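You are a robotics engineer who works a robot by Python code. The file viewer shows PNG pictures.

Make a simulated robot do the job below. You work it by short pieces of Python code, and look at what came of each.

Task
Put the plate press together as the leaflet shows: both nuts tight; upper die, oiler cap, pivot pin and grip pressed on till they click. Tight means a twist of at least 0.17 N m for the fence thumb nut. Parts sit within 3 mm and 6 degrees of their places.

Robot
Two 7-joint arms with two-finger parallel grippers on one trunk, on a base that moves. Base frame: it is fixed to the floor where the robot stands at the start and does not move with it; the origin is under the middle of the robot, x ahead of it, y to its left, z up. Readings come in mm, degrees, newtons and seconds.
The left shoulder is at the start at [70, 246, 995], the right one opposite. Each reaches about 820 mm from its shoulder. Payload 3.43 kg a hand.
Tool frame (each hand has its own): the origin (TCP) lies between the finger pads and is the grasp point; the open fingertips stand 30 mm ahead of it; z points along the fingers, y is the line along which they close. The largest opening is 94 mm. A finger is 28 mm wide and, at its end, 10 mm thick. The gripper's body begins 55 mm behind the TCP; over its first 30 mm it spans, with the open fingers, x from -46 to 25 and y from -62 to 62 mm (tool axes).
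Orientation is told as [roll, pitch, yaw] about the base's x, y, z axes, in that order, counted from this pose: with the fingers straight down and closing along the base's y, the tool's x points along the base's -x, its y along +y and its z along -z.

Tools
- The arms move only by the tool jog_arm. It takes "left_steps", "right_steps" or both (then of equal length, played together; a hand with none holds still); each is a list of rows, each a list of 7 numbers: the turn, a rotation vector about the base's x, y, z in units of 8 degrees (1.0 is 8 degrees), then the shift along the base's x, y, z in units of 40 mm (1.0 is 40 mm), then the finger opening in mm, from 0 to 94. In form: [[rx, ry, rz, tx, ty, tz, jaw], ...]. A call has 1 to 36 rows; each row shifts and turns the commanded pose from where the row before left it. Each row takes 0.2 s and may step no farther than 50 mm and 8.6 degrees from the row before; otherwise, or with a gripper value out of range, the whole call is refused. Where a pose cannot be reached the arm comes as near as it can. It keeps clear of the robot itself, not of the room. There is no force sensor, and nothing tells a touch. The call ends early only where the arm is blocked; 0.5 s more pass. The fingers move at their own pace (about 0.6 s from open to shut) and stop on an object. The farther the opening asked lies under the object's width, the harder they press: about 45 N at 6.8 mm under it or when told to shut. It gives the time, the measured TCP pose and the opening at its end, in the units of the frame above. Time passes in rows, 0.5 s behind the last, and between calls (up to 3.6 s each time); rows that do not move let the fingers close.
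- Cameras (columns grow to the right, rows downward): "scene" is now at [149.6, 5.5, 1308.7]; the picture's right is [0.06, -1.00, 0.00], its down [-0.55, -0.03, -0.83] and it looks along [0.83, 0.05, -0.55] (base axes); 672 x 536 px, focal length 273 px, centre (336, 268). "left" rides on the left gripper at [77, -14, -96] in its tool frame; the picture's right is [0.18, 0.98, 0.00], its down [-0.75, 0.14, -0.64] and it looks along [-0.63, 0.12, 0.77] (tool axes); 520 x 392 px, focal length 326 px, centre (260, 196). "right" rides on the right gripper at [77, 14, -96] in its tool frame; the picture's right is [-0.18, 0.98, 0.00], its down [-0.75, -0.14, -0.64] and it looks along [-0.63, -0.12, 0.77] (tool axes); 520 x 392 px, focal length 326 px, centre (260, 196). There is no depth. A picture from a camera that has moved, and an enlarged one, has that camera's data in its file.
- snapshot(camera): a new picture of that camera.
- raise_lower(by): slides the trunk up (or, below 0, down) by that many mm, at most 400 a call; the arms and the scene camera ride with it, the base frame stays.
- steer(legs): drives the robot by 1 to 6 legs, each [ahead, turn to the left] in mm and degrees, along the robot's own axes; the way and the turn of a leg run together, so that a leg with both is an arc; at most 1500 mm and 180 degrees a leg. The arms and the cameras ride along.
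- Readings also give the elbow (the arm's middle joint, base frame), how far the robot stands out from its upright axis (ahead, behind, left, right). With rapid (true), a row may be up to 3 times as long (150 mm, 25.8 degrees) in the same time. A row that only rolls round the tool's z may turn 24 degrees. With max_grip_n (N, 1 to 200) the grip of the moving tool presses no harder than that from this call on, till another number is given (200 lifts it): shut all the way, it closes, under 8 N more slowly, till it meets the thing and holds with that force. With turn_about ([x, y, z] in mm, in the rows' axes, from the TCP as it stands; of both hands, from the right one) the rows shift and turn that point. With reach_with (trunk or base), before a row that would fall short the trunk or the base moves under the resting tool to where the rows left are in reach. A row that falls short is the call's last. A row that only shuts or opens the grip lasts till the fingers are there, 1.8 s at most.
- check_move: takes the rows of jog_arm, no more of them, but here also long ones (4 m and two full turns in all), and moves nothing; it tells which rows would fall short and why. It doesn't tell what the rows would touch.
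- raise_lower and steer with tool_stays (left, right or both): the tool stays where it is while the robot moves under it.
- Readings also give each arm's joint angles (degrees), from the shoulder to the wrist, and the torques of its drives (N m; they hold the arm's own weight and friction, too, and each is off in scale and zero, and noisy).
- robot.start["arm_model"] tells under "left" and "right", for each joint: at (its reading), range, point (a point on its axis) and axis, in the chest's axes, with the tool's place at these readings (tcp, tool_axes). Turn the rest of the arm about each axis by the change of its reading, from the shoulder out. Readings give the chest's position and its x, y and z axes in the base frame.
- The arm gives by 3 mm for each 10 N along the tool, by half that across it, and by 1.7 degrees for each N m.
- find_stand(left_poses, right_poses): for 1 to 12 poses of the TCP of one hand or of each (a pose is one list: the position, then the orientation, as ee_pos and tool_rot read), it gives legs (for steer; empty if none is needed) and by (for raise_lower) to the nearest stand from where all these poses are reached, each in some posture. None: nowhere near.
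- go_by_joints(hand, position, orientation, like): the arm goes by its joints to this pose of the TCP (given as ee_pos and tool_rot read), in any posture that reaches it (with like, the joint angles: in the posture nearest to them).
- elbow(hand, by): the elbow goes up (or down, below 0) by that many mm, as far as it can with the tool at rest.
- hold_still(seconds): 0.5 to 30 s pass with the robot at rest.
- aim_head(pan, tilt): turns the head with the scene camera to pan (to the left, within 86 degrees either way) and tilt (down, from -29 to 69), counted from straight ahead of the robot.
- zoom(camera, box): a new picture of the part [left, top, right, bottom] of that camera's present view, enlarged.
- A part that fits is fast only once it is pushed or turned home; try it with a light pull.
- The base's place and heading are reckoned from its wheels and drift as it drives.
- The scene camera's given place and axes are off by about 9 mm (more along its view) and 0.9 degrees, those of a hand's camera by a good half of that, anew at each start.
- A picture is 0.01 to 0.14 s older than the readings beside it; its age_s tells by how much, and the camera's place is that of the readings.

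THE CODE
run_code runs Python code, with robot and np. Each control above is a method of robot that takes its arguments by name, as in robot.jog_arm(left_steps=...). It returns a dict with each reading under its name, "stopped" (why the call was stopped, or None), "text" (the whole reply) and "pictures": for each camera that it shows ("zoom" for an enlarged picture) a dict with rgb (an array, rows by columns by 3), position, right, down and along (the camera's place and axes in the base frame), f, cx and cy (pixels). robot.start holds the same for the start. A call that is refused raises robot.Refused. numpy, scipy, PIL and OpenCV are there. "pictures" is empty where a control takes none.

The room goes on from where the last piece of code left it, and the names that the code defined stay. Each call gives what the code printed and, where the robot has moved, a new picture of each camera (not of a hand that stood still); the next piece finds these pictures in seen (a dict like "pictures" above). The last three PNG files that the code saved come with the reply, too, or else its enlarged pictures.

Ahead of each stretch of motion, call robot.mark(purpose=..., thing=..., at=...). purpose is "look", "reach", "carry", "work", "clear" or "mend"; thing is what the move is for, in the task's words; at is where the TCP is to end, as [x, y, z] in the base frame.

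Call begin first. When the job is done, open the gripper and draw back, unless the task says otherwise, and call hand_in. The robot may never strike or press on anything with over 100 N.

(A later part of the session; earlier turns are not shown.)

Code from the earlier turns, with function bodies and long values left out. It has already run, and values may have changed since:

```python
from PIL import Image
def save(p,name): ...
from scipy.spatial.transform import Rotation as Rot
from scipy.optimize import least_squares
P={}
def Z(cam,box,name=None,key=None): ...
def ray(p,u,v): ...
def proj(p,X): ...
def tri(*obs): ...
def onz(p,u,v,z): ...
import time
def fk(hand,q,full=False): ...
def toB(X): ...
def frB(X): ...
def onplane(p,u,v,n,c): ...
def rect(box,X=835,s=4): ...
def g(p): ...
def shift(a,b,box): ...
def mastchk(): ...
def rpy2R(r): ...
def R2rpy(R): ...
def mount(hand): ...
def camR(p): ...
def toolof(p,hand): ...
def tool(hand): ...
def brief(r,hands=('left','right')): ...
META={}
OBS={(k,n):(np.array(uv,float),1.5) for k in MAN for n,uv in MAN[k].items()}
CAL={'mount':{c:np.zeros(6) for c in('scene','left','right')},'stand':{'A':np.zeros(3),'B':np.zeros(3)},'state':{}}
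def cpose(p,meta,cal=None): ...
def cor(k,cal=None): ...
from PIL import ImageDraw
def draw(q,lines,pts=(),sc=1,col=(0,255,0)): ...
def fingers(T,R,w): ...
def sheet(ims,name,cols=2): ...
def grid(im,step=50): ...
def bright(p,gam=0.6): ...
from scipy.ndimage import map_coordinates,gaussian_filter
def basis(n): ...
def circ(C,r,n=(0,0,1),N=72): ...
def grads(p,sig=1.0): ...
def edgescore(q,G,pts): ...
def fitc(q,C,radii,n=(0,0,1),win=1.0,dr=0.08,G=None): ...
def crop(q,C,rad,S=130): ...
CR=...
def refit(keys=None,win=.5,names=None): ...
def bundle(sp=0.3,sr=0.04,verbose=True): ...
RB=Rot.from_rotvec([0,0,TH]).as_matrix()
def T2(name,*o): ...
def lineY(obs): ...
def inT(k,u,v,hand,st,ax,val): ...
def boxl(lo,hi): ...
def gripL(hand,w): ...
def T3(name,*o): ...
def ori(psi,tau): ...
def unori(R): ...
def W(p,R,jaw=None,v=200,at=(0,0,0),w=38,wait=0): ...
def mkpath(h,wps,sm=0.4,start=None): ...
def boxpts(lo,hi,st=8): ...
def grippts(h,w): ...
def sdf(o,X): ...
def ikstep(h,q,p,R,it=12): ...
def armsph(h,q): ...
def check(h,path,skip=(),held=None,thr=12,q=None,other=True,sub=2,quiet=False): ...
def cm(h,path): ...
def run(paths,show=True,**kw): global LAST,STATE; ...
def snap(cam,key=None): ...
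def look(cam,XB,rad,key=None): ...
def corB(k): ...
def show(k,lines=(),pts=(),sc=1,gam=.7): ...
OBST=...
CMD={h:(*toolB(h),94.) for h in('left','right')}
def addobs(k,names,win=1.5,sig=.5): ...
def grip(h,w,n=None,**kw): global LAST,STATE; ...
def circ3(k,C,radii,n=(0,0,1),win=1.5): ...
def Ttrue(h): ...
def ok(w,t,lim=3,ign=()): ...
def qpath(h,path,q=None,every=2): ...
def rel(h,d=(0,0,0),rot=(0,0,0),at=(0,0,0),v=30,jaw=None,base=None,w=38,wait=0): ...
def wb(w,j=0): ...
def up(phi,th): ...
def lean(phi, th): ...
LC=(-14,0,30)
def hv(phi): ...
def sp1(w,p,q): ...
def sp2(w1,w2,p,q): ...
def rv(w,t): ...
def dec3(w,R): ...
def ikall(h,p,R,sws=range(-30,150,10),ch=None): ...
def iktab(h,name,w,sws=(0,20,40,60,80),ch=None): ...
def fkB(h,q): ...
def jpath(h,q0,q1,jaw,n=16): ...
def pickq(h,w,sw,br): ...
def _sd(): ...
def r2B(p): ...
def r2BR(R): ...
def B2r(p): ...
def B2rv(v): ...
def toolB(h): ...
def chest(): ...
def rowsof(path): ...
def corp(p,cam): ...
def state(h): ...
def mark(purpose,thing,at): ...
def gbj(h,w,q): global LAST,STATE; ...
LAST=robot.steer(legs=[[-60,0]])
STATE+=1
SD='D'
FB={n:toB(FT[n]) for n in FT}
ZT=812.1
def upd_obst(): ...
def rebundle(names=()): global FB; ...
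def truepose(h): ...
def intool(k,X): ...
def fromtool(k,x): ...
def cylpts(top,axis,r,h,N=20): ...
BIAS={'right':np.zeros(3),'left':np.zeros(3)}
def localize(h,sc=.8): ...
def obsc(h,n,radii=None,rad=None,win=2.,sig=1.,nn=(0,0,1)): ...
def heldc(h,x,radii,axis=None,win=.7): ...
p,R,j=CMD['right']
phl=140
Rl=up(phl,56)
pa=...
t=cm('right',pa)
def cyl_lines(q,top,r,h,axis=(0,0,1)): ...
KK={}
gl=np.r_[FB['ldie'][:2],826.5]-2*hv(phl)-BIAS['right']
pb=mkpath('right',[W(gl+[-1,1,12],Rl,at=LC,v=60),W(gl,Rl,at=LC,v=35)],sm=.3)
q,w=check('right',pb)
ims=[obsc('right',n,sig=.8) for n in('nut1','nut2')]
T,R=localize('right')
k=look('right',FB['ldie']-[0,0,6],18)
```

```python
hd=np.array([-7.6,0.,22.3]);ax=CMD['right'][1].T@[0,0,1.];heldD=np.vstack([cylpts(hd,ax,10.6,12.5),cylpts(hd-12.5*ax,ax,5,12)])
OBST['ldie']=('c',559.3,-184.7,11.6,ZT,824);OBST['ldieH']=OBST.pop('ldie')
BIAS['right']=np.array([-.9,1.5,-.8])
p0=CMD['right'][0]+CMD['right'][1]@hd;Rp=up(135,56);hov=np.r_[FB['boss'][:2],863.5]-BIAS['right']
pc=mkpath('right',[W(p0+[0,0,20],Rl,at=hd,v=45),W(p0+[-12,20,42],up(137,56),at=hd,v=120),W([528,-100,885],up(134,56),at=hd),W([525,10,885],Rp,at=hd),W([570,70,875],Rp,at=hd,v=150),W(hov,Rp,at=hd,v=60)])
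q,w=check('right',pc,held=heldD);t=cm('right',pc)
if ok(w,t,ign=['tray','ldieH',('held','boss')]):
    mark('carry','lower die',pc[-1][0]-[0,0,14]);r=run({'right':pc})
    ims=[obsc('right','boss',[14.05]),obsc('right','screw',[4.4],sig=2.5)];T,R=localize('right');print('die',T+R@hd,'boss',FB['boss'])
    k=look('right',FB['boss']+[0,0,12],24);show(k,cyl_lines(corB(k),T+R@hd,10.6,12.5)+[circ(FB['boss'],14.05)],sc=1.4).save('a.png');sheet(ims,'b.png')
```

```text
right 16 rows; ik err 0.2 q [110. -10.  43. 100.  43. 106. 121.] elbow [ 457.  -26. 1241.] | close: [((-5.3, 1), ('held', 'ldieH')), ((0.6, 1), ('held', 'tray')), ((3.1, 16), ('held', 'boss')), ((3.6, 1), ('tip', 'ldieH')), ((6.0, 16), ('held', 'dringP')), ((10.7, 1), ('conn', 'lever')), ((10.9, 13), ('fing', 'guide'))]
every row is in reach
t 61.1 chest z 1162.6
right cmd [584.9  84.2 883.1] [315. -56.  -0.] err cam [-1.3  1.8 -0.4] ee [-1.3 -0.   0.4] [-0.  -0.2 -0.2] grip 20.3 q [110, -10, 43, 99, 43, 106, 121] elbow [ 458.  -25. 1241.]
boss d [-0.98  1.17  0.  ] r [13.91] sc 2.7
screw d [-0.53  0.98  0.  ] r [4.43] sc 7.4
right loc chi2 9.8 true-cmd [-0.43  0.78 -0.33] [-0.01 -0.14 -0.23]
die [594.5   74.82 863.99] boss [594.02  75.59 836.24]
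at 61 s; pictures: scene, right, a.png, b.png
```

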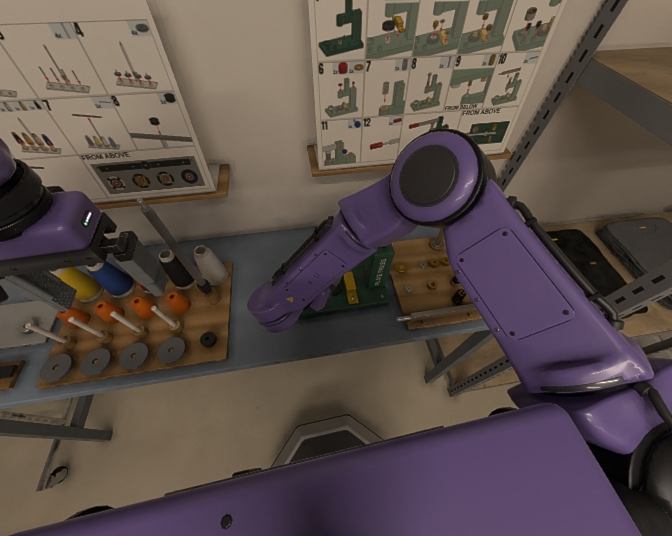

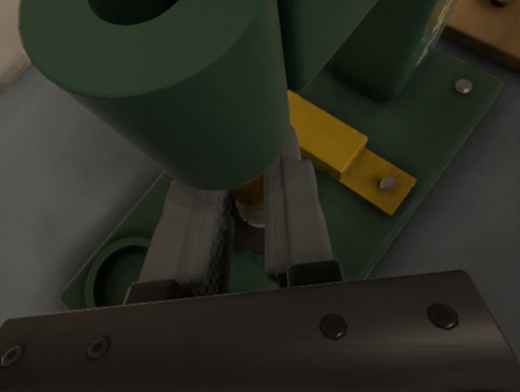

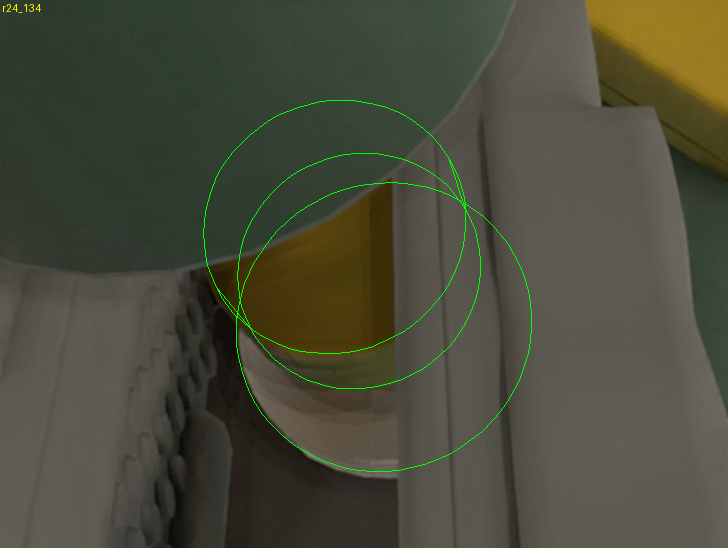

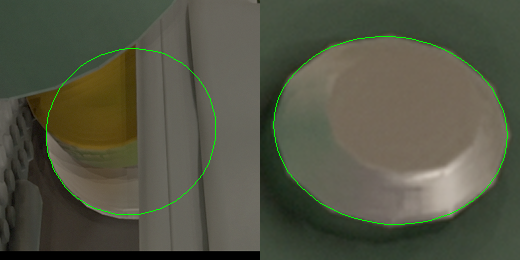

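```python
LIB4=r'''
def occluded(q,X,h=None,T=None,R=None,held=(),skip=()):
    o=q['position'];D=o-X;L=np.linalg.norm(D,axis=1,keepdims=True);D=D/L;ts=np.r_[np.arange(1.5,30,1.5),np.arange(30,260,3.)]
    S=X[:,None]+D[:,None]*np.minimum(ts[None,:,None],L[:,None]-3);Sf=S.reshape(-1,3);occ=np.zeros(len(Sf),bool);mar=np.repeat(np.clip(ts*.06-.45,-.45,1.2)[None],len(X),0).ravel()
    lo,hi=Sf.min(0)-2,Sf.max(0)+2
    for n,ob in OBST.items():
        if n in skip: continue
        a,b=(np.array(ob[1]),np.array(ob[2])) if ob[0]=='b' else (np.array([ob[1]-ob[3],ob[2]-ob[3],ob[4]]),np.array([ob[1]+ob[3],ob[2]+ob[3],ob[5]]))
        if (a<hi).all() and (b>lo).all(): occ|=sdf(ob,Sf)<mar
    if T is not None:
        St=(Sf-T)@R;w=LAST[h+'_grip_width'];St2=St.copy();St2[:,1]=np.abs(St2[:,1])
        for b in[([-14,w/2,12],[14,w/2+10,30]),([-14.5,w/2-2.3,-70],[14.5,w/2+15,13]),([-25,-48,-103],[25,48,-55])]: occ|=sdf(('b',*b),St2)<.7
        for top,ax,r,hh in held:
            v=St-top;s=-(v@ax);rr=np.linalg.norm(v+s[:,None]*ax,axis=1);occ|=(s>-.5)&(s<hh+.5)&(rr<r+.5)
    return occ.reshape(len(X),-1).any(1)
def edgepts(k,q,pts,tan,win):
    G=grads(P[k],1.5);uv=proj(q,pts);t=proj(q,pts+.05*tan)-uv;n=np.stack([t[:,1],-t[:,0]],1);n/=np.linalg.norm(n,axis=1,keepdims=True)+1e-12
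    ppm=q['f']/np.linalg.norm(pts-q['position'],axis=1);s=np.linspace(-1,1,61)[None]*(win*ppm)[:,None];U=uv[:,None]+s[...,None]*n[:,None];g=0;tt=np.stack([-n[:,1],n[:,0]],1)[:,None]
    for gx,gy in G:
        a=0
        for o in(-3,0,3):
            V=U+o*tt;a=a+map_coordinates(gx,[V[...,1],V[...,0]],order=1)*n[:,:1]+map_coordinates(gy,[V[...,1],V[...,0]],order=1)*n[:,1:]
        g=g+(a/3)**2
    g=np.sqrt(g);j=(g*np.exp(-.5*np.linspace(-1,1,61)**2)).argmax(1);i=np.arange(len(j));jj=np.clip(j,1,59);a,b,c=g[i,jj-1],g[i,jj],g[i,jj+1];dj=np.clip(.5*(a-c)/(a-2*b+c-1e-9),-1,1)
    off=(jj+dj-30)/30*win*ppm;H,Wd=P[k]['rgb'].shape[:2];good=(j>0)&(j<60)&(b>1.2)&(uv[:,0]>6)&(uv[:,0]<Wd-6)&(uv[:,1]>6)&(uv[:,1]<H-6)
    return uv+off[:,None]*n,n,good,ppm
def curve(m,N=60):
    if m[0]=='c':
        p=circ(m[1],m[2],m[3] if len(m)>3 else(0,0,1),N);t=np.gradient(p,axis=0);return p[1:-1],(t/np.linalg.norm(t,axis=1,keepdims=True))[1:-1]
    a,b=np.array(m[1],float),np.array(m[2],float);p=a+(b-a)*np.linspace(0,1,24)[:,None];return p,np.repeat([(b-a)/np.linalg.norm(b-a)],24,0)
def statepose(h,k0):
    t,R=cpose(P[k0],META[k0]);m=CAL['mount'][h];Rn=R@Rot.from_rotvec(np.radians(m[3:])).as_matrix().T;tm,Rm=mount(h);RT=Rn@Rm.T;return toB(t-Rn@m[:3]-RT@tm),RB.T@RT
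def eloc(h,names,held=(),sc=.8,wins=(1.5,.8,.4,.3),out='b.png',size=300):
    k0=snap(h);CAL['state'][h,STATE]=np.zeros(6)
    def prior(x):
        CAL['state'][h,STATE]=x;T,R=statepose(h,k0);o=[x/[.9,.9,.9,.1,.1,.1]]
        if sc: o+=[(T-CMD[h][0]-BIAS[h])/sc,np.degrees(Rot.from_matrix(R@CMD[h][1].T).as_rotvec())/.15]
        return np.concatenate(o)
    x=least_squares(prior,np.zeros(6),method='lm').x;prior(x);T,R=statepose(h,k0);items=[];q0=corB(k0)
    for n in names:
        p,t=curve(MOD[n]);uv=proj(q0,p);v=~occluded(q0,p,h,T,R,held)&(uv[:,0]>3)&(uv[:,0]<517)&(uv[:,1]>3)&(uv[:,1]<389)&((p-q0['position'])@q0['along']>5)
        if v.sum()<5: print(n,'hidden');continue
        p,t,uv=p[v],t[v],uv[v];c=(uv.max(0)+uv.min(0))/2;e=(uv.max(0)-uv.min(0))/2+8;hh=min(max(e[1],e[0]*392/520,33),196);hw=hh*520/392;c=np.clip(c,[hw,hh],[520-hw,392-hh])
        k='%s%d_%d'%(h[0],STATE,len(P));Z(h,[round(c[0]-hw),round(c[1]-hh),round(c[0]+hw),round(c[1]+hh)],key=k);META[k]=(h,STATE,SD);items.append((n,k,p,t))
    for win in wins:
        prior(x);M=[(k,p,*edgepts(k,corB(k),p,t,win)) for n,k,p,t in items]
        def res(x,det=False):
            o=[prior(x)]
            for k,p,uv,nm,gd,ppm in M:
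                e=(((proj(corB(k),p)-uv)*nm).sum(1)/ppm)[gd]
                if det: o.append(e);continue
                s=max(win/4,.08);e=e/np.sqrt(1+(e/s/1.5)**2)**.5;o.append(e/.12/np.sqrt(max(len(e)/3,1)))
            return o if det else np.concatenate(o)
        s=least_squares(res,x,method='lm');x=s.x
    E=res(x,True);T,R=statepose(h,k0);ims=[]
    for (n,k,p,t),m,e in zip(items,M,E[1:]):
        im=show(k);d=ImageDraw.Draw(im);d.text((100,2),n,fill=(255,255,0))
        for u,v in proj(corB(k),p): d.ellipse([u-1.5,v-1.5,u+1.5,v+1.5],fill=(0,255,0))
        ims.append(im.resize((size,size*392//520),Image.LANCZOS))
    print(h,'eloc true-cmd',(T-CMD[h][0]).round(2),np.degrees(Rot.from_matrix(R@CMD[h][1].T).as_rotvec()).round(2),'prior chi2 %.1f'%(E[0]@E[0]),{it[0]:(len(e),round(float(np.sqrt(np.median(e**2))),2) if len(e) else None) for it,e in zip(items,E[1:])})
    if out and ims: sheet(ims,out,4)
    return T,R
def setmod():
    for n in CR:
        if n in FB:
            for i,r in enumerate(CR[n]): MOD[n+str(i)]=('c',FB[n],r)+(((-1,0,0),) if n=='bush' else ())
'''
exec(LIB4);MOD={}
CR.update(boss=[14.07,5.22],screw=[4.42],ring=[26.4,21.55],sock1=[5.18,9.87],sock2=[5.18,9.87],dring=[27.9,14.45],nut1=[3.25,12.28],nut2=[3.25,12.28],w1=[10.1],w2=[10.1],bwash=[17.0])
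for (k,n) in list(OBS):
    if n=='screw' and OBS[k,n][1]<2.4:
        C2,r2,sc_=circ3(k,FB[n],[4.42],win=.8);OBS[k,n]=(proj(corB(k),C2),.9)
    elif n=='screw': OBS[k,n]=(OBS[k,n][0],1.)
del OBS[[k for k,n in OBS if n=='boss' and META[k][1]==STATE][0],'boss']
k=look('right',[548,29.8,838],8);C2,r2,sc_=circ3(k,[548,29.8,838.3],[2.0],win=1.5);print(C2,r2);ims=[draw(crop(corB(k),C2,5,260),[circ(C2,r2[0])])]
k=look('right',[594,75.6,940],40);ims.append(show(k,[circ(FB['guide'],20),circ(FB['guide'],8.17),circ([594,75.6,921],20)]));sheet(ims,'a.png')
t0=time.time();rebundle(['boss','guide','screw','sock1','sock2','ring','bush','w1','w2','nut1','nut2']);print(time.time()-t0);setmod()
```

```text
[548.58  29.82 838.3 ] [1.95]
{'scene': [-3.5, 3.94, 10.72, 0.39, 0.33, -0.65], 'left': [-2.78, -5.08, -9.57, 0.16, 0.23, -0.24], 'right': [3.93, -4.48, 1.8, -0.16, 0.22, -0.01]} [-0.33 -0.02 -0.02]
boss [594.    75.55 835.94] [0.49 0.45 0.65]
guide [594.    75.55 965.  ] [0.49 0.45 0.63]
screw [546.23 -46.31 822.69] [0.51 0.48 0.66]
sock1 [554.09 170.34 834.07] [0.5  0.46 0.66]
sock2 [550.09 125.44 834.07] [0.48 0.45 0.66]
ring [623.89 155.38 828.95] [0.54 0.47 0.68]
bush [ 576.29   17.75 1032.85] [0.53 0.44 0.71]
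w1 [ 559.3  -121.11  821.19] [0.49 0.49 0.59]
w2 [ 624.86 -185.03  821.14] [0.52 0.54 0.59]
nut1 [ 624.3  -214.34  826.37] [0.53 0.55 0.6 ]
nut2 [ 625.06 -248.92  826.38] [0.56 0.58 0.61]
8.876033306121826
at 61 s; pictures: a.png
```

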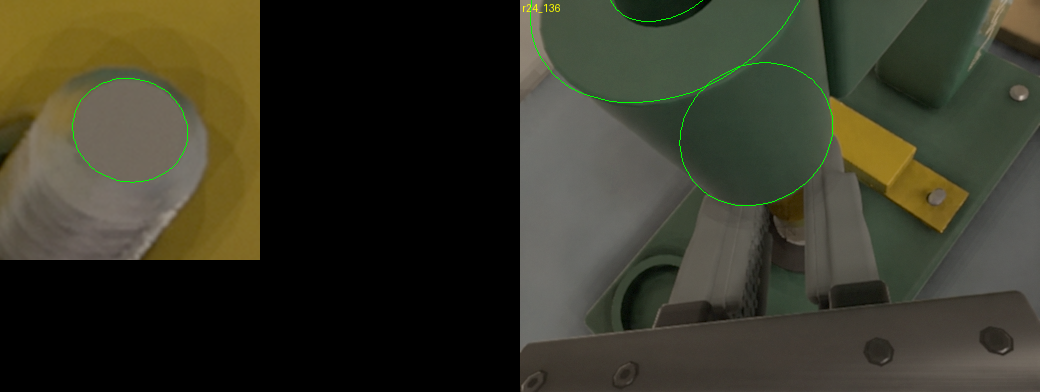

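```python
ZP=821.95
MOD['guideB']=('c',FB['guide']-[0,0,44],19.98);MOD['studF']=('c',np.array([548.0,29.6,ZP+16]),2.0);MOD['studB']=('c',np.array([640.0,29.6,ZP+16]),2.0)
OBST.update(boss=('c',594,75.55,14.07,ZP,835.9),guide=('c',594,75.55,20,921,965),studF=('c',548,29.6,3,ZP,837.2),studB=('c',640,29.6,3,ZP,837.2),sock1=('c',554.1,170.35,9.9,ZP,834),sock2=('c',550.1,125.45,9.9,ZP,834),ring=('c',623.9,155.4,26.4,ZP,828.9),plate=('b',[531,-62,800],[657,195,ZP]))
T,R=eloc('right',['guide0','guide1','guideB','boss0','screw0','ring0','ring1','studF'],held=[(hd,ax,10.6,12.5)]);print('die',T+R@hd,'shank',T+R@(hd-23*ax),'boss',FB['boss'])
```

```text
right eloc true-cmd [-0.86  0.98  0.24] [ 0.13 -0.02 -0.21] prior chi2 10.6 {'guide0': (9, 0.17), 'guide1': (14, 0.11), 'guideB': (23, 0.06), 'boss0': (9, 0.1), 'screw0': (59, 0.09), 'ring0': (23, 0.03), 'ring1': (24, 0.02), 'studF': (49, 0.11)}
die [594.03  75.07 864.52] shank [594.04  75.12 841.52] boss [594.    75.55 835.94]
at 61 s; pictures: b.png
```

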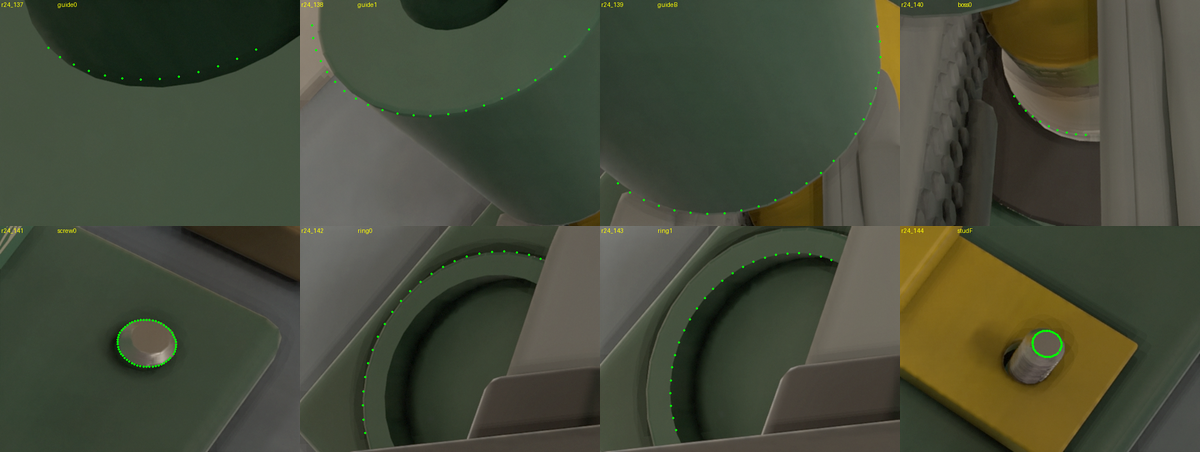

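```python
CR['guide']=[8.35,19.9];setmod();BIAS['right']=T-CMD['right'][0]
w1=rel('right',[0,.48,-2.5],v=10);r=run({'right':mkpath('right',[w1,rel('right',[0,0,-7.5],base=wb(w1),v=12)],sm=.2)})
T,R=eloc('right',['guideB','boss0','screw0','ring0','ring1','studF'],held=[(hd,ax,10.6,12.5)],out=None);print('die',T+R@hd)
k=look('right',FB['boss']+[0,0,12],20);show(k,cyl_lines(corB(k),T+R@hd,10.6,12.5)+[circ(FB['boss'],14.05)],sc=1.2).save('a.png')
```

```text
t 62.5 chest z 1162.2
right cmd [584.9  84.6 873.1] [315. -56.   0.] err cam [-0.6  1.2 -0.7] ee [ 0.5 -0.8 -0.2] [ 0.1 -0.1 -0.2] grip 20.3 q [109, -10, 42, 98, 42, 106, 122] elbow [ 459.  -21. 1233.]
right eloc true-cmd [-1.17  0.61 -0.13] [ 0.1  -0.04 -0.16] prior chi2 4.8 {'guideB': (23, 0.06), 'boss0': (8, 0.21), 'screw0': (59, 0.03), 'ring0': (23, 0.02), 'ring1': (26, 0.04), 'studF': (53, 0.13)}
die [593.74  75.18 854.16]
at 62 s; pictures: scene, right, a.png
```

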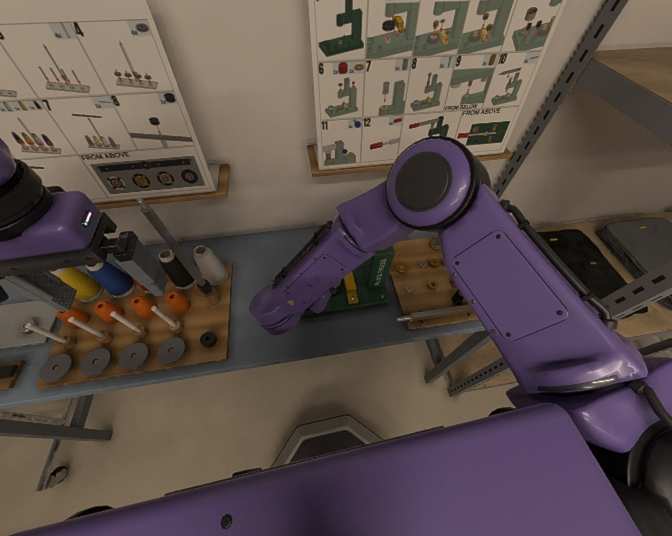

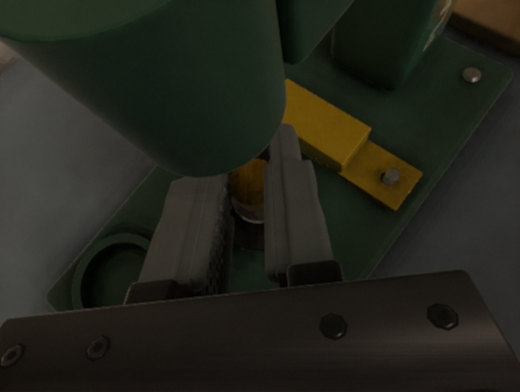

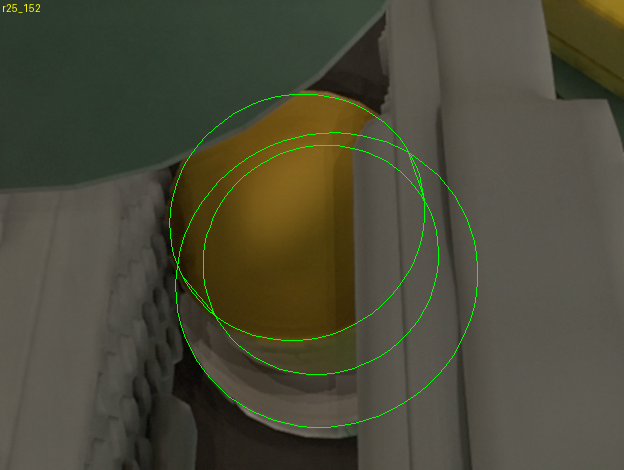

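```python
r=run({'right':mkpath('right',[rel('right',[.15,.2,-5.4],v=15)],sm=.2)},show=False)
p,R,j=CMD['right'];OBST['ldieP']=('c',594,75.55,10.6,835.9,848.5);BIAS['right']=np.array([-1.3,.8,0])
phw=172;Rw=up(phw,36);gw=np.r_[FB['w1'][:2],814.8]+2*hv(phw)
pa=mkpath('right',[W(p,R,28,wait=.3),W(p+[-4,4,16],R,28,v=60),W(p+[-45,25,34],up(135,52),28,v=150),W([525,-10,880],up(145,42),28,at=LC),W([535,-100,868],up(165,36),28,at=LC),W(gw+[-3,0,28]-BIAS['right'],Rw,28,at=LC,v=100)])
q,w=check('right',pa);t=cm('right',pa)
if ok(w,t,lim=2,ign=['dringP','ldieP','boss']):
    mark('reach','washer',W(gw,Rw,at=LC)['p']);r=run({'right':pa})
    k=look('right',FB['w1'],14);C2,r2,sc_=circ3(k,FB['w1'],[10.1],win=2);print(C2-FB['w1'],r2);a=show(k,[circ(C2,r2[0])]);ks=look('scene',[594,60,835],60);sheet([a,show(ks)],'a.png')
```

```text
right 15 rows; ik err 0.2 q [135.  46.  11. 138.  14.  57. 106.] elbow [ 360. -305. 1287.] | close: [((-0.6, 1), ('tip', 'ldieP')), ((3.4, 1), ('tip', 'boss')), ((4.2, 1), ('fing', 'ldieP')), ((5.5, 1), ('tip', 'dringP')), ((9.7, 11), ('tip', 'column'))]
every row is in reach
t 66.8 chest z 1165.4
right cmd [ 549.4 -120.8  875.3] [352. -36.   0.] err cam [-2.7  1.9 -0.8] ee [-0.7  0.4 -1.4] [ 0.  -0.1 -0.1] grip 27.7 q [135, 44, 11, 138, 14, 57, 109] elbow [ 369. -301. 1291.]
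[-1.42  0.27  0.  ] [10.03]
at 67 s; pictures: scene, right, a.png
```

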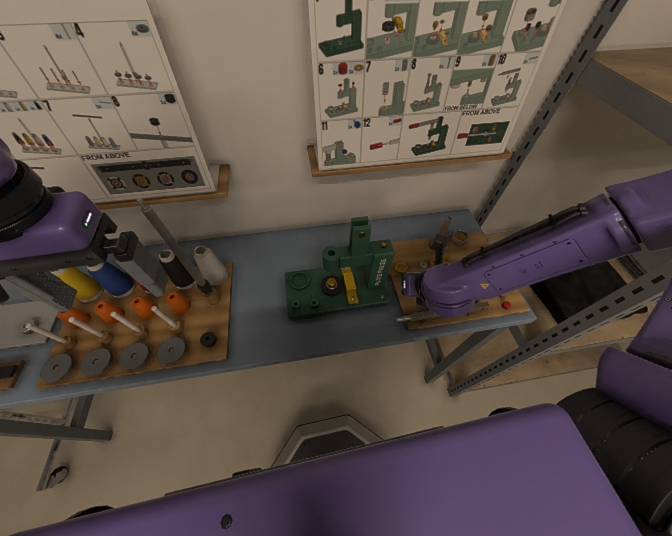

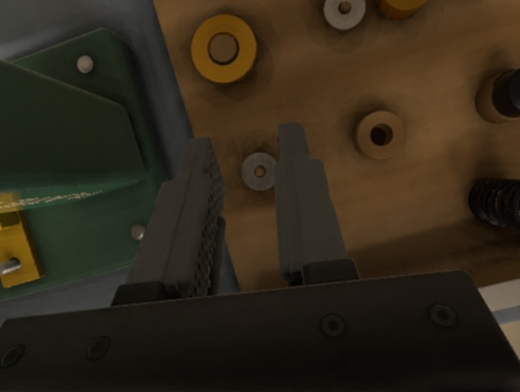

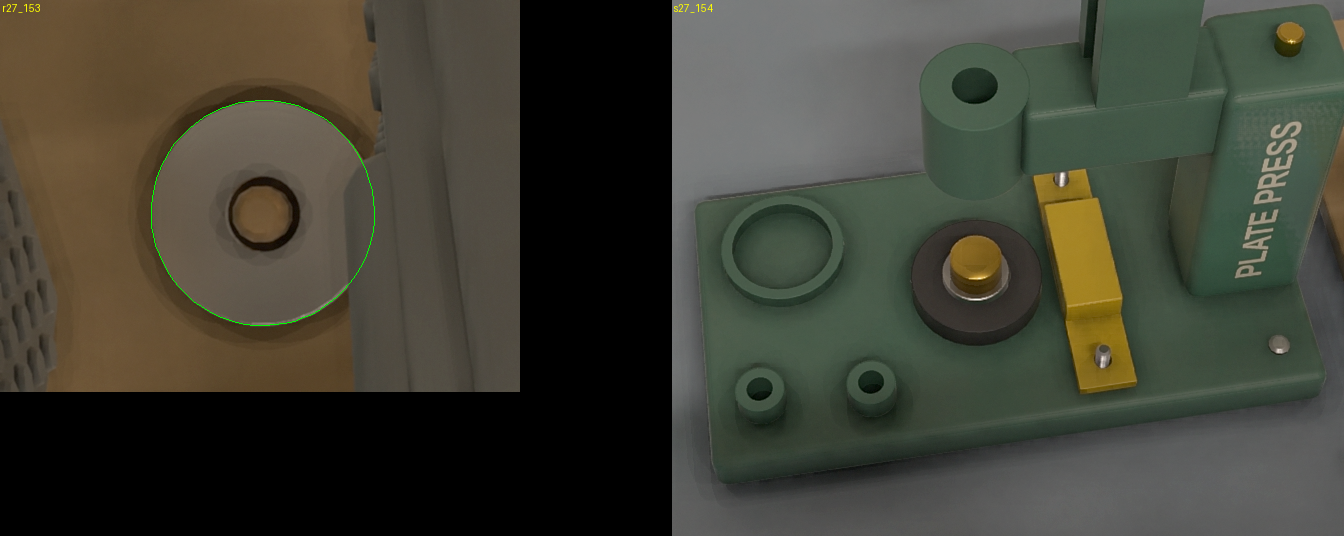

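```python
CR['w1']=[10.05,3.3];CR['w2']=[10.05,3.3];setmod();upd_obst()
T,R=eloc('right',['w10','w11','bwash0','screw0','w20'],out=None);BIAS['right']=T-CMD['right'][0]
pb=mkpath('right',[W(gw+[-.5,0,12]-BIAS['right'],Rw,at=LC,v=60),W(gw-BIAS['right'],Rw,at=LC,v=35)],sm=.3);q,w=check('right',pb)
r=run({'right':pb});grip('right',0,n=20)
T,R=eloc('right',['bwash0','screw0'],out=None)
k=look('right',FB['w1'],14);C2,r2,sc_=circ3(k,FB['w1'],[10.05,3.3],win=1.2);print(C2-FB['w1'],r2);show(k,[circ(C2,r) for r in r2],sc=1.2).save('a.png');hw=intool(k,C2);print(hw)
```

```text
right eloc true-cmd [-1.35  1.77 -1.54] [ 0.03 -0.07 -0.11] prior chi2 9.1 {'w10': (42, 0.09), 'w11': (59, 0.08), 'bwash0': (59, 0.03), 'screw0': (38, 0.05), 'w20': (34, 0.16)}
right 5 rows; ik err 0.2 q [128.  45.  12. 134.   9.  58. 111.] elbow [ 380. -296. 1272.] | close: [((2.2, 4), ('tip', 'w1')), ((4.2, 5), ('tip', 'tray')), ((11.6, 5), ('fing', 'w1'))]
t 68.1 chest z 1165.9
right cmd [ 552.4 -121.7  848.8] [352. -36.  -0.] err cam [-2.3  1.1  1. ] ee [-1.   0.7 -0.3] [ 0.1 -0.  -0.2] grip 27.7 q [128, 44, 12, 134, 9, 58, 112] elbow [ 382. -294. 1271.]
t 69.0 None
right cmd [ 552.4 -121.7  848.8] [352. -36.  -0.] err cam [-2.1  1.1  0.8] ee [-0.7  0.8 -0.5] [ 0.1 -0.  -0.2] grip 18.9 q [128, 44, 12, 134, 9, 58, 112] elbow [ 382. -294. 1271.]
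right eloc true-cmd [-1.76  1.18 -0.58] [ 0.04 -0.04 -0.08] prior chi2 5.7 {'bwash0': (46, 0.04), 'screw0': (59, 0.03)}
[-0.02 -0.58  0.  ] [10.03  3.22]
[-8.9  -0.05 27.01]
at 69 s; pictures: scene, right, a.png
```

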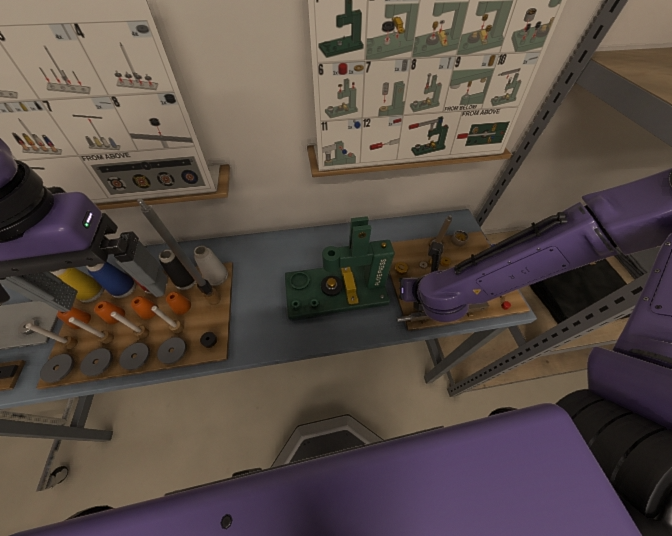

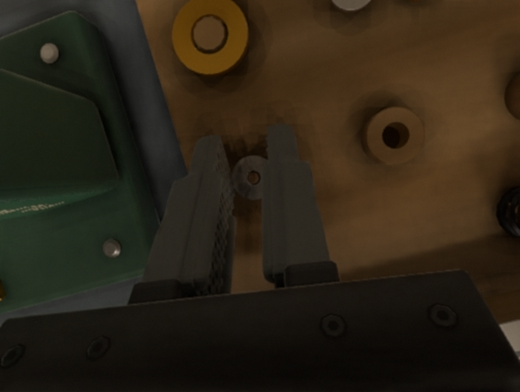

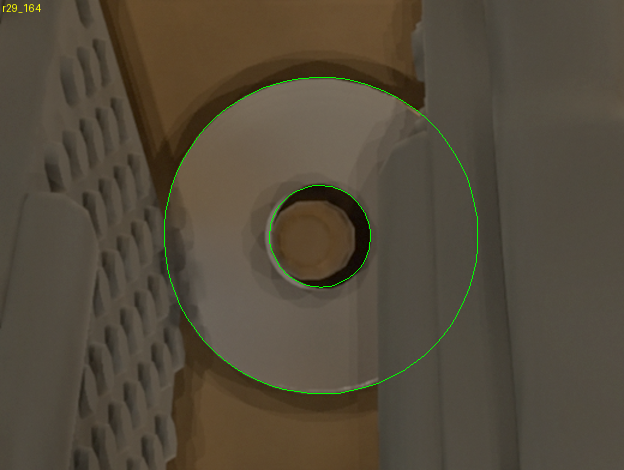

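```python
ax=CMD['right'][1].T@[0,0,1.];heldW=cylpts(hw,ax,10.05,2);OBST['w1H']=('c',*FB['w1'][:2],6,ZT,824);OBST.pop('w1',None)
BIAS['right']=np.array([-1.2,1.,-.3]);SF=np.array([548.0,29.6,ZP+16]);SB=np.array([640.0,29.6,ZP+16])
p0=CMD['right'][0]+CMD['right'][1]@hw;Rp=up(176,36);hov=SF+[0,0,5]-BIAS['right']
pc=mkpath('right',[W(p0+[0,0,14],Rw,at=hw,v=40),W([535,-95,858],Rw,at=hw,v=130),W([527,-20,862],Rp,at=hw,v=170),W(hov+[-4,-3,12],Rp,at=hw,v=120),W(hov,Rp,at=hw,v=45)])
q,w=check('right',pc,held=heldW);t=cm('right',pc)
if ok(w,t,lim=2,ign=['tray','w1H']):
    mark('carry','washer',pc[-1][0]-[0,0,10]);r=run({'right':pc})
    hw2,im=heldc('right',hw,[3.35]);T,R=eloc('right',['guideB','screw0','studF','sock20','boss0'],out=None);print('washer',T+R@hw2,SF)
    k=look('right',SF,12);show(k,[circ(T+R@hw2,3.35),circ(SF,2)],sc=1.2).save('a.png')
```

```text
right 12 rows; ik err 0.1 q [118.  21.  36. 132.  24.  71. 113.] elbow [ 446. -184. 1276.] | close: [((1.6, 1), ('held', 'w1H')), ((1.9, 1), ('tip', 'w1H')), ((5.1, 1), ('tip', 'tray')), ((5.6, 12), ('tip', 'studF')), ((6.8, 12), ('held', 'studF')), ((8.5, 1), ('held', 'tray')), ((9.3, 12), ('held', 'fenceBlk')), ((10.8, 1), ('fing', 'w1H')), ((11.2, 12), ('tip', 'fenceBlk')), ((11.7, 12), ('tip', 'fenceP'))]
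every row is in reach
t 71.8 chest z 1163.0
right cmd [540.5  29.2 870.3] [356. -36.   0.] err cam [-0.5 -0.3  0.5] ee [ 0.4 -0.6  0.3] [-0.1 -0.2 -0.2] grip 18.9 q [119, 21, 37, 132, 24, 71, 113] elbow [ 443. -183. 1277.]
held [-8.81 -0.04 27.07] moved [0.08 0.02 0.06] r [3.16] sc 6.4
right eloc true-cmd [0.07 0.   0.67] [-0.1  -0.13 -0.13] prior chi2 9.0 {'guideB': (1, 0.12), 'screw0': (59, 0.05), 'studF': (59, 0.1), 'sock20': (59, 0.11), 'boss0': (40, 0.13)}
washer [549.43  28.51 843.94] [548.    29.6  837.95]
at 72 s; pictures: scene, right, a.png
```

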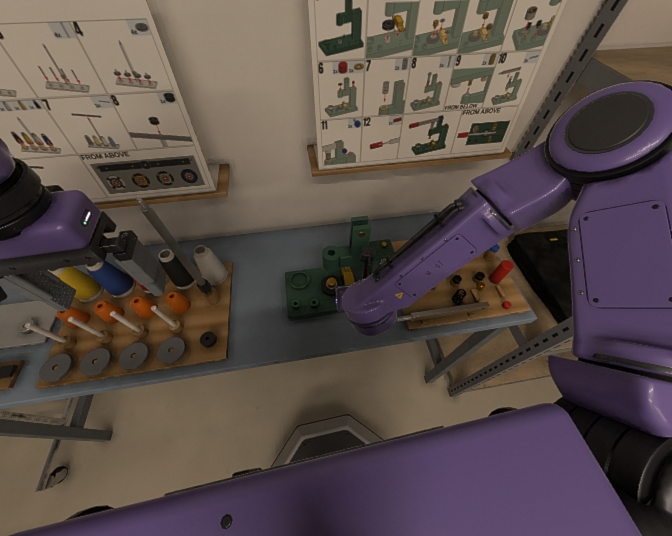

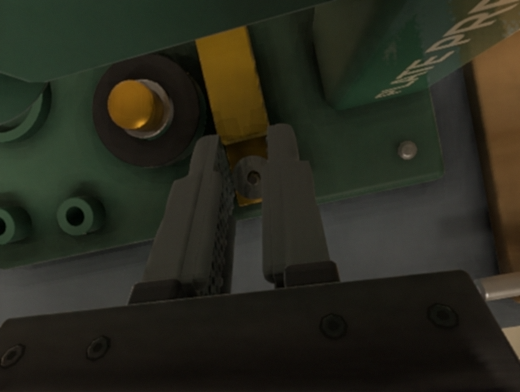

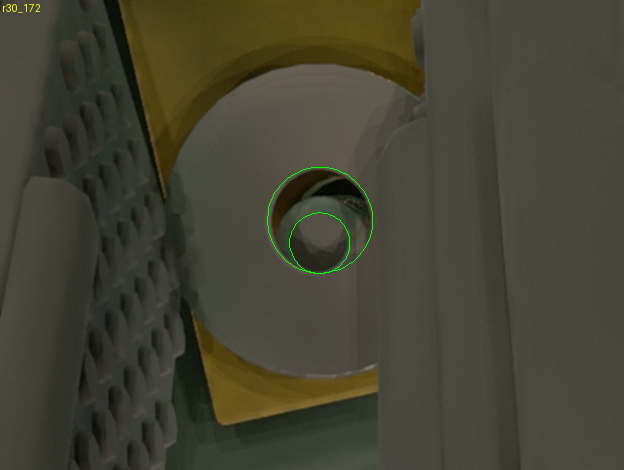

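```python
d=SF-(T+R@hw);BIAS['right']=T-CMD['right'][0]
w1=rel('right',[d[0],d[1],-2],v=10);r=run({'right':mkpath('right',[w1,rel('right',[0,0,-8.3],base=wb(w1),v=14)],sm=.2)})
T,R=eloc('right',['screw0','sock20','boss0'],out=None);print('washer',T+R@hw,SF)
k=look('right',SF,12);show(k,[circ(T+R@hw,3.35),circ(SF,2)],sc=1.2).save('a.png')
```

```text
t 73.2 chest z 1163.7
right cmd [539.2  30.2 860. ] [356. -36.  -0.] err cam [-0.2  0.7 -0.1] ee [ 0.4 -0.8 -0.9] [-0.1 -0.3 -0.3] grip 18.9 q [117, 20, 36, 131, 22, 71, 115] elbow [ 452. -178. 1270.]
right eloc true-cmd [-0.4   0.33  0.62] [-0.05 -0.18 -0.16] prior chi2 5.8 {'screw0': (59, 0.03), 'sock20': (59, 0.13), 'boss0': (40, 0.1)}
washer [547.55  29.95 833.6 ] [548.    29.6  837.95]
at 73 s; pictures: scene, right, a.png
```

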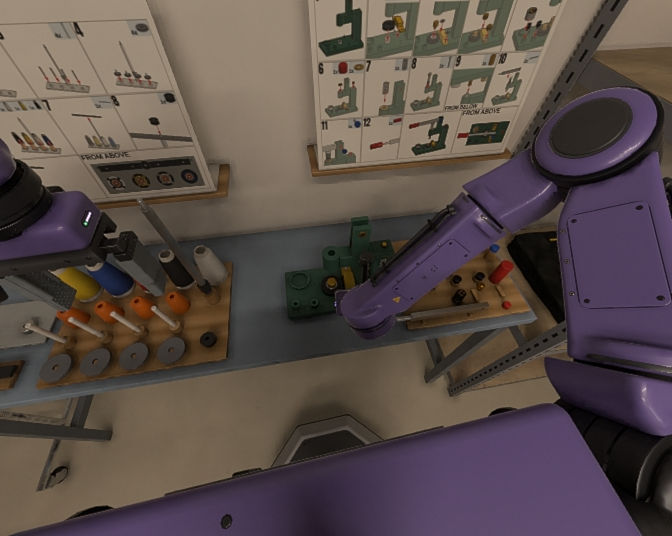

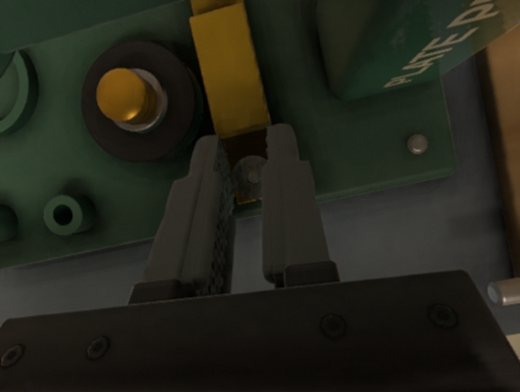

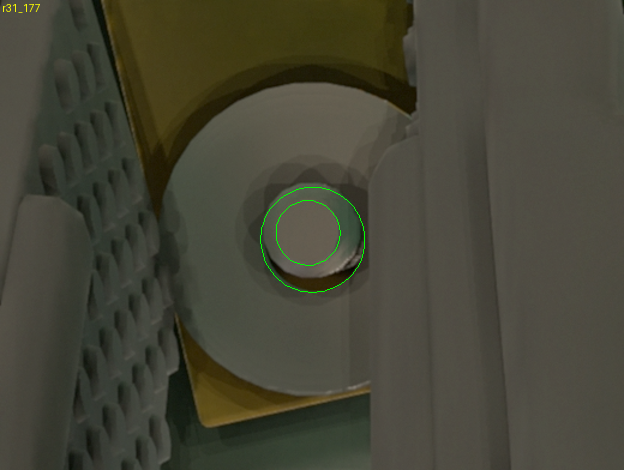

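```python
c,Rc=chest()
for dz in(0,-80):
    ch=(c+[0,0,dz],Rc);print('dz',dz)
    for n,w in [('B-52',W(SB-[0,0,10],up(-52,55),at=LC)),('B-48,50',W(SB-[0,0,10],up(-48,50),at=LC)),('w2 200',W([625,-185,815],up(200,55),at=LC)),('w2 240',W([625,-185,815],up(240,55),at=LC)),('mid 270',W([670,-100,870],up(270,55),at=LC))]: iktab('right',n,w,ch=ch)
for dz in(-80,-130):
    ch=(c+[0,0,dz],Rc);print('dz',dz)
    for ph in(55,65,90,115): iktab('left','B%d'%ph,W(SB-[0,0,6],up(ph,60),at=LC),ch=ch)
```

```text
dz 0
B-52 
   0:97 2 0 50 74 -107 69 | 20:95 11 17 50 53 -102 73 | 40:91 19 36 50 33 -100 80 | 60:84 25 57 50 14 -101 89 | 80:75 28 79 50 -2 -106 98
   0:97 2 0 50 -174 107 -179* | 20:95 11 17 50 169 102 -169* | 40:91 19 36 50 151 100 -161 | 60:84 25 57 50 131 101 -153 | 80:75 28 79 50 110 106 -149
B-48,50 
   0:99 0 0 52 68 -104 67 | 20:98 9 17 52 47 -99 72 | 40:93 18 36 52 27 -97 79 | 60:86 24 56 52 8 -100 88 | 80:77 27 78 52 -7 -105 98
   0:99 0 0 52 -176 104 -178* | 20:98 9 17 52 166 99 -168* | 40:93 18 36 52 147 97 -160 | 60:86 24 56 52 127 100 -152 | 80:77 27 78 52 105 105 -148
w2 200 
   0:124 24 -15 118 148 -62 18 | 20:128 42 -9 118 142 -48 0 | 40:132 60 -4 118 141 -33 -21 | 60:132 78 3 118 154 -21 -55 | 80:154 96 -9 118 -165 -17 -112*
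   0:124 24 -15 118 -64 62 165 | 20:128 42 -9 118 -62 48 155 | 40:132 60 -4 118 -56 33 140 | 60:132 78 3 118 -36 21 113 | 80:154 96 -9 118 5 17 58
w2 240 
   0:119 31 -16 94 92 -68 42 | 20:123 47 -6 94 68 -53 45 | 40:123 62 6 94 39 -43 57 | 60:107 77 33 94 4 -39 79 | 80:20 80 132 94 -25 -45 102
   0:119 31 -16 94 -125 68 -175* | 20:123 47 -6 94 -139 53 -163 | 40:123 62 6 94 -162 43 -144 | 60:107 77 33 94 164 39 -120* | 80:20 80 132 94 130 45 -100
mid 270 
   0:114 19 -8 74 79 -87 63 | 20:115 32 6 74 56 -77 68 | 40:110 44 24 74 32 -72 77 | 60:98 55 48 74 9 -71 90 | 80:76 60 83 74 -10 -76 104
   0:114 19 -8 74 -151 87 -167 | 20:115 32 6 74 -167 77 -155* | 40:110 44 24 74 172 72 -142* | 60:98 55 48 74 149 71 -129 | 80:76 60 83 74 126 76 -118
dz -80
B-52 
   0:110 2 0 60 76 -110 73 | 20:109 12 16 60 54 -104 77 | 40:104 22 34 60 35 -101 85 | 60:95 30 55 60 17 -102 95 | 80:84 34 78 60 1 -107 106
   0:110 2 0 60 -175 110 -178* | 20:109 12 16 60 169 104 -167* | 40:104 22 34 60 152 101 -157 | 60:95 30 55 60 133 102 -148 | 80:84 34 78 60 112 107 -142
B-48,50 
   0:112 0 0 61 70 -107 70 | 20:111 11 16 61 49 -102 76 | 40:106 20 34 61 29 -100 85 | 60:97 28 55 61 12 -102 95 | 80:85 32 78 61 -2 -108 106
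   0:112 0 0 61 -178 107 -178* | 20:111 11 16 61 165 102 -166* | 40:106 20 34 61 148 100 -156 | 60:97 28 55 61 128 102 -148 | 80:85 32 78 61 107 108 -142
w2 200 
   0:141 19 -22 127 141 -56 25 | 20:148 36 -18 127 137 -40 5 | 40:157 54 -18 127 143 -25 -21 | 80:81 97 73 127 -137 -22 -129
   0:141 19 -22 127 -68 56 174* | 20:148 36 -18 127 -63 40 164 | 40:157 54 -18 127 -49 25 145 | 80:81 97 73 127 31 22 39
w2 240 
   0:134 26 -23 102 89 -70 49 | 20:141 42 -16 102 66 -55 53 | 40:147 58 -9 102 36 -44 67 | 60:151 75 -2 102 3 -41 90
   0:134 26 -23 102 -129 70 -169 | 20:141 42 -16 102 -143 55 -155 | 40:147 58 -9 102 -166 44 -136* | 60:151 75 -2 102 161 41 -111
mid 270 
   0:127 17 -12 80 79 -92 70 | 20:128 30 1 80 57 -81 75 | 40:125 44 17 80 34 -75 84 | 60:115 56 40 80 12 -74 98 | 60:-64 123 -139 80 12 -74 98 | 80:91 64 75 80 -7 -80 112
   0:127 17 -12 80 -154 92 -164 | 20:128 30 1 80 -169 81 -151* | 40:125 44 17 80 171 75 -137* | 60:115 56 40 80 150 74 -123 | 60:-64 123 -139 80 150 74 -123 | 80:91 64 75 80 127 80 -113
dz -80
B55 
   0:90 -21 0 22 92 -110 99 | 20:89 -17 19 22 71 -107 99 | 40:87 -14 38 22 50 -104 101 | 60:84 -11 57 22 30 -104 105 | 80:80 -9 76 22 10 -105 109
   0:90 -21 0 22 -159 110 -152 | 20:89 -17 19 22 -177 107 -148* | 40:87 -14 38 22 164 104 -144* | 60:84 -11 57 22 144 104 -140 | 80:80 -9 76 22 124 105 -137
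B65 
   0:104 -20 5 48 89 -92 83 | 20:102 -12 22 48 66 -84 85 | 40:97 -4 39 48 43 -79 90 | 60:91 1 57 48 21 -77 98 | 80:83 4 76 48 0 -79 107
   0:104 -20 5 48 -145 92 -151 | 20:102 -12 22 48 -162 84 -143 | 40:97 -4 39 48 178 79 -134* | 60:91 1 57 48 157 77 -125 | 80:83 4 76 48 135 79 -118
B90 
   0:120 -19 11 80 101 -63 63 | 20:116 -6 24 80 79 -50 62 | 40:109 5 39 80 50 -38 71 | 60:98 14 55 80 14 -33 91 | 80:85 20 74 80 -21 -36 115
   0:120 -19 11 80 -112 63 -151 | 20:116 -6 24 80 -127 50 -143 | 40:109 5 39 80 -149 38 -128 | 60:98 14 55 80 177 33 -105* | 80:85 20 74 80 140 36 -82
B115 
   0:130 -22 17 98 135 -47 39 | 20:123 -7 28 98 127 -32 23 | 40:114 5 39 98 127 -18 0 | 60:102 16 54 98 170 -8 -63* | 80:87 24 71 98 -122 -15 -140
   0:130 -22 17 98 -69 47 -164 | 20:123 -7 28 98 -68 32 -173* | 40:114 5 39 98 -61 18 170 | 60:102 16 54 98 -13 8 112 | 80:87 24 71 98 49 15 31
dz -130
B55 
   0:101 -21 4 33 92 -110 98 | 20:99 -15 22 33 70 -105 99 | 40:96 -10 41 33 49 -101 102 | 60:91 -6 59 33 29 -100 107 | 80:85 -4 77 33 9 -102 113
   0:101 -21 4 33 -159 110 -153 | 20:99 -15 22 33 -175 105 -146* | 40:96 -10 41 33 166 101 -140* | 60:91 -6 59 33 146 100 -134 | 80:85 -4 77 33 126 102 -130
B65 
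   0:112 -19 8 53 89 -94 86 | 20:109 -10 24 53 66 -85 88 | 40:104 -2 41 53 43 -80 94 | 60:96 3 59 53 21 -78 102 | 80:87 6 77 53 0 -80 112
   0:112 -19 8 53 -146 94 -149 | 20:109 -10 24 53 -162 85 -140 | 40:104 -2 41 53 178 80 -131* | 60:96 3 59 53 157 78 -121 | 80:87 6 77 53 134 80 -113
B90 
   0:128 -17 13 83 99 -64 68 | 20:123 -4 26 83 76 -50 68 | 40:115 7 41 83 47 -39 78 | 60:104 16 57 83 10 -34 99 | 80:90 21 76 83 -23 -38 123
   0:128 -17 13 83 -115 64 -146 | 20:123 -4 26 83 -130 50 -137 | 40:115 7 41 83 -153 39 -121 | 60:104 16 57 83 173 34 -98* | 80:90 21 76 83 136 38 -76
B115 
   0:138 -19 20 101 129 -44 45 | 20:131 -4 30 101 121 -28 29 | 40:121 8 42 101 123 -13 4 | 60:108 19 57 101 -149 -6 -100 | 80:92 25 74 101 -110 -20 -147
   0:138 -19 20 101 -73 44 -157 | 20:131 -4 30 101 -73 28 -165 | 40:121 8 42 101 -63 13 177* | 60:108 19 57 101 27 6 76 | 80:92 25 74 101 59 20 22
at 73 s; pictures: none, as the robot has not moved
```

```python
OBST['ram']=('c',690.3,-248.6,8,ZT,931);OBST['ramring']=('c',690.3,-248.6,21,ZT,826)
p,R,j=CMD['right']
pa=mkpath('right',[W(p,R,27,wait=.3),W(p+[-6,0,18],R,27,v=60),W([520,-20,875],up(180,38),26,at=LC,v=170),W([535,-130,900],up(190,40),26,at=LC)])
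q,w=check('right',pa);cm('right',pa)
phw=264;Rw=up(phw,55);gw=np.r_[FB['w2'][:2],815.8]-1.*hv(phw)
wpre=W(gw+[-15,0,65],Rw,at=LC)
for sw in(10,25,40):
    q1=pickq('right',wpre,sw,-1);pj,qs=jpath('right',q,q1,26);check('right',pj,qs=qs,thr=30);print([(a[0]+30*a[1][:,2]).round().tolist() for a in pj[::4]])
q1=pickq('right',wpre,25,-1)
pb=mkpath('right',[W(gw+[0,0,20],Rw,at=LC),W(gw,Rw,at=LC,v=35)],start=pj[-1]);q2,w=check('right',pb,q=q1,hw=0)
hw_=Rw.T@(FB['w2']-pb[-1][0]);print(hw_);ax_=Rw.T@[0,0,1.]
pc=mkpath('right',[W(FB['w2']+[0,0,22],Rw,19,at=hw_,v=45),W([640,-130,868],up(264,55),at=hw_),W([672,-35,868],up(274,55),at=hw_),W([662,12,860],up(302,55),at=hw_),W(SB+[2,-2,14],up(309,55),at=hw_,v=80),W(SB+[0,0,5],up(309,55),at=hw_,v=40),W(SB+[0,0,-4],up(309,55),at=hw_,v=40)],start=(pb[-1][0],Rw,19))
q3,w=check('right',pc,q=q2,hw=0,held=cylpts(hw_,ax_,10,2),skip=('w2',),thr=20)
```

```text
right 10 rows; ik err 40.3 q [158.  37. -10. 139.   4.  22. 122.] elbow [ 311. -279. 1364.] | close: [((1.4, 1), ('tip', 'fenceP')), ((3.6, 1), ('tip', 'fenceBlk')), ((5.6, 1), ('tip', 'plate')), ((6.5, 1), ('tip', 'studF'))]
right hand would fall short: row 7, 8, 9, 10 (row 7: joint 4 at its end (1 is at the shoulder); short by 35.0 mm and 3.0 degrees; the last pose is in reach with the trunk moved by 50.0 mm; with reach_with the robot looks for a place from which the rows are in reach)
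right 16 rows; ik err 0.0 q [127.  36. -13.  87.  64. -82.  59.] elbow [ 397. -273. 1279.] | close: [((20.3, 7), ('tip', 'ldieH')), ((28.0, 11), ('tip', 'w2')), ((28.4, 8), ('tip', 'tray'))]
[[570.0, -133.0, 899.0], [572.0, -149.0, 862.0], [579.0, -156.0, 852.0], [595.0, -163.0, 865.0], [611.0, -176.0, 892.0]]
right 16 rows; ik err 0.0 q [129.  47.  -4.  87.  47. -75.  65.] elbow [ 368. -311. 1265.] | close: []
[[570.0, -133.0, 899.0], [584.0, -135.0, 872.0], [596.0, -139.0, 864.0], [606.0, -151.0, 873.0], [611.0, -176.0, 892.0]]
right 16 rows; ik err 0.0 q [129.  58.   6.  87.  29. -71.  74.] elbow [ 340. -343. 1239.] | close: [((29.3, 6), ('tip', 'column'))]
[[570.0, -133.0, 899.0], [594.0, -118.0, 881.0], [610.0, -117.0, 877.0], [617.0, -136.0, 883.0], [611.0, -176.0, 892.0]]
right 6 rows; ik err 0.2 q [111.  46.   5.  76.  50. -75.  62.] elbow [ 398. -303. 1211.] | close: [((2.8, 5), ('tip', 'w2')), ((3.7, 6), ('tip', 'tray')), ((4.1, 6), ('fing', 'nut1')), ((6.4, 6), ('tip', 'nut1')), ((10.0, 6), ('fing', 'w2'))]
[-10.2   -0.    26.12]
right 17 rows; ik err 0.2 q [  95.   13.   23.   49.   48. -103.   76.] elbow [ 477. -148. 1160.] | close: [((-1.4, 12), ('fore', 'ledge')), ((0.3, 17), ('tip', 'fenceBlk')), ((2.5, 17), ('tip', 'fenceP')), ((4.4, 1), ('fing', 'nut1')), ((4.8, 1), ('tip', 'nut1')), ((4.9, 1), ('tip', 'tray')), ((4.9, 6), ('body', 'ram')), ((5.9, 17), ('held', 'fenceP')), ((6.5, 15), ('tip', 'studB')), ((6.7, 17), ('tip', 'plate')), ((6.8, 16), ('held', 'studB')), ((7.0, 1), ('held', 'nut1')), ((8.3, 1), ('held', 'tray')), ((10.0, 17), ('held', 'plate')), ((10.5, 17), ('held', 'fenceBlk')), ((12.8, 17), ('fing', 'studB')), ((13.5, 17), ('fing', 'fenceP')), ((14.2, 17), ('fing', 'fenceBlk')), ((14.4, 9), ('wrist', 'ledge')), ((14.8, 16), ('body', 'column')),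 ((15.2, 1), ('fing', 'tray')), ((17.0, 1), ('tip', 'bench')), ((17.0, 17), ('fing', 'plate')), ((18.1, 12), ('fore', 'board')), ((19.8, 7), ('tip', 'column'))]
at 73 s; pictures: scene
```

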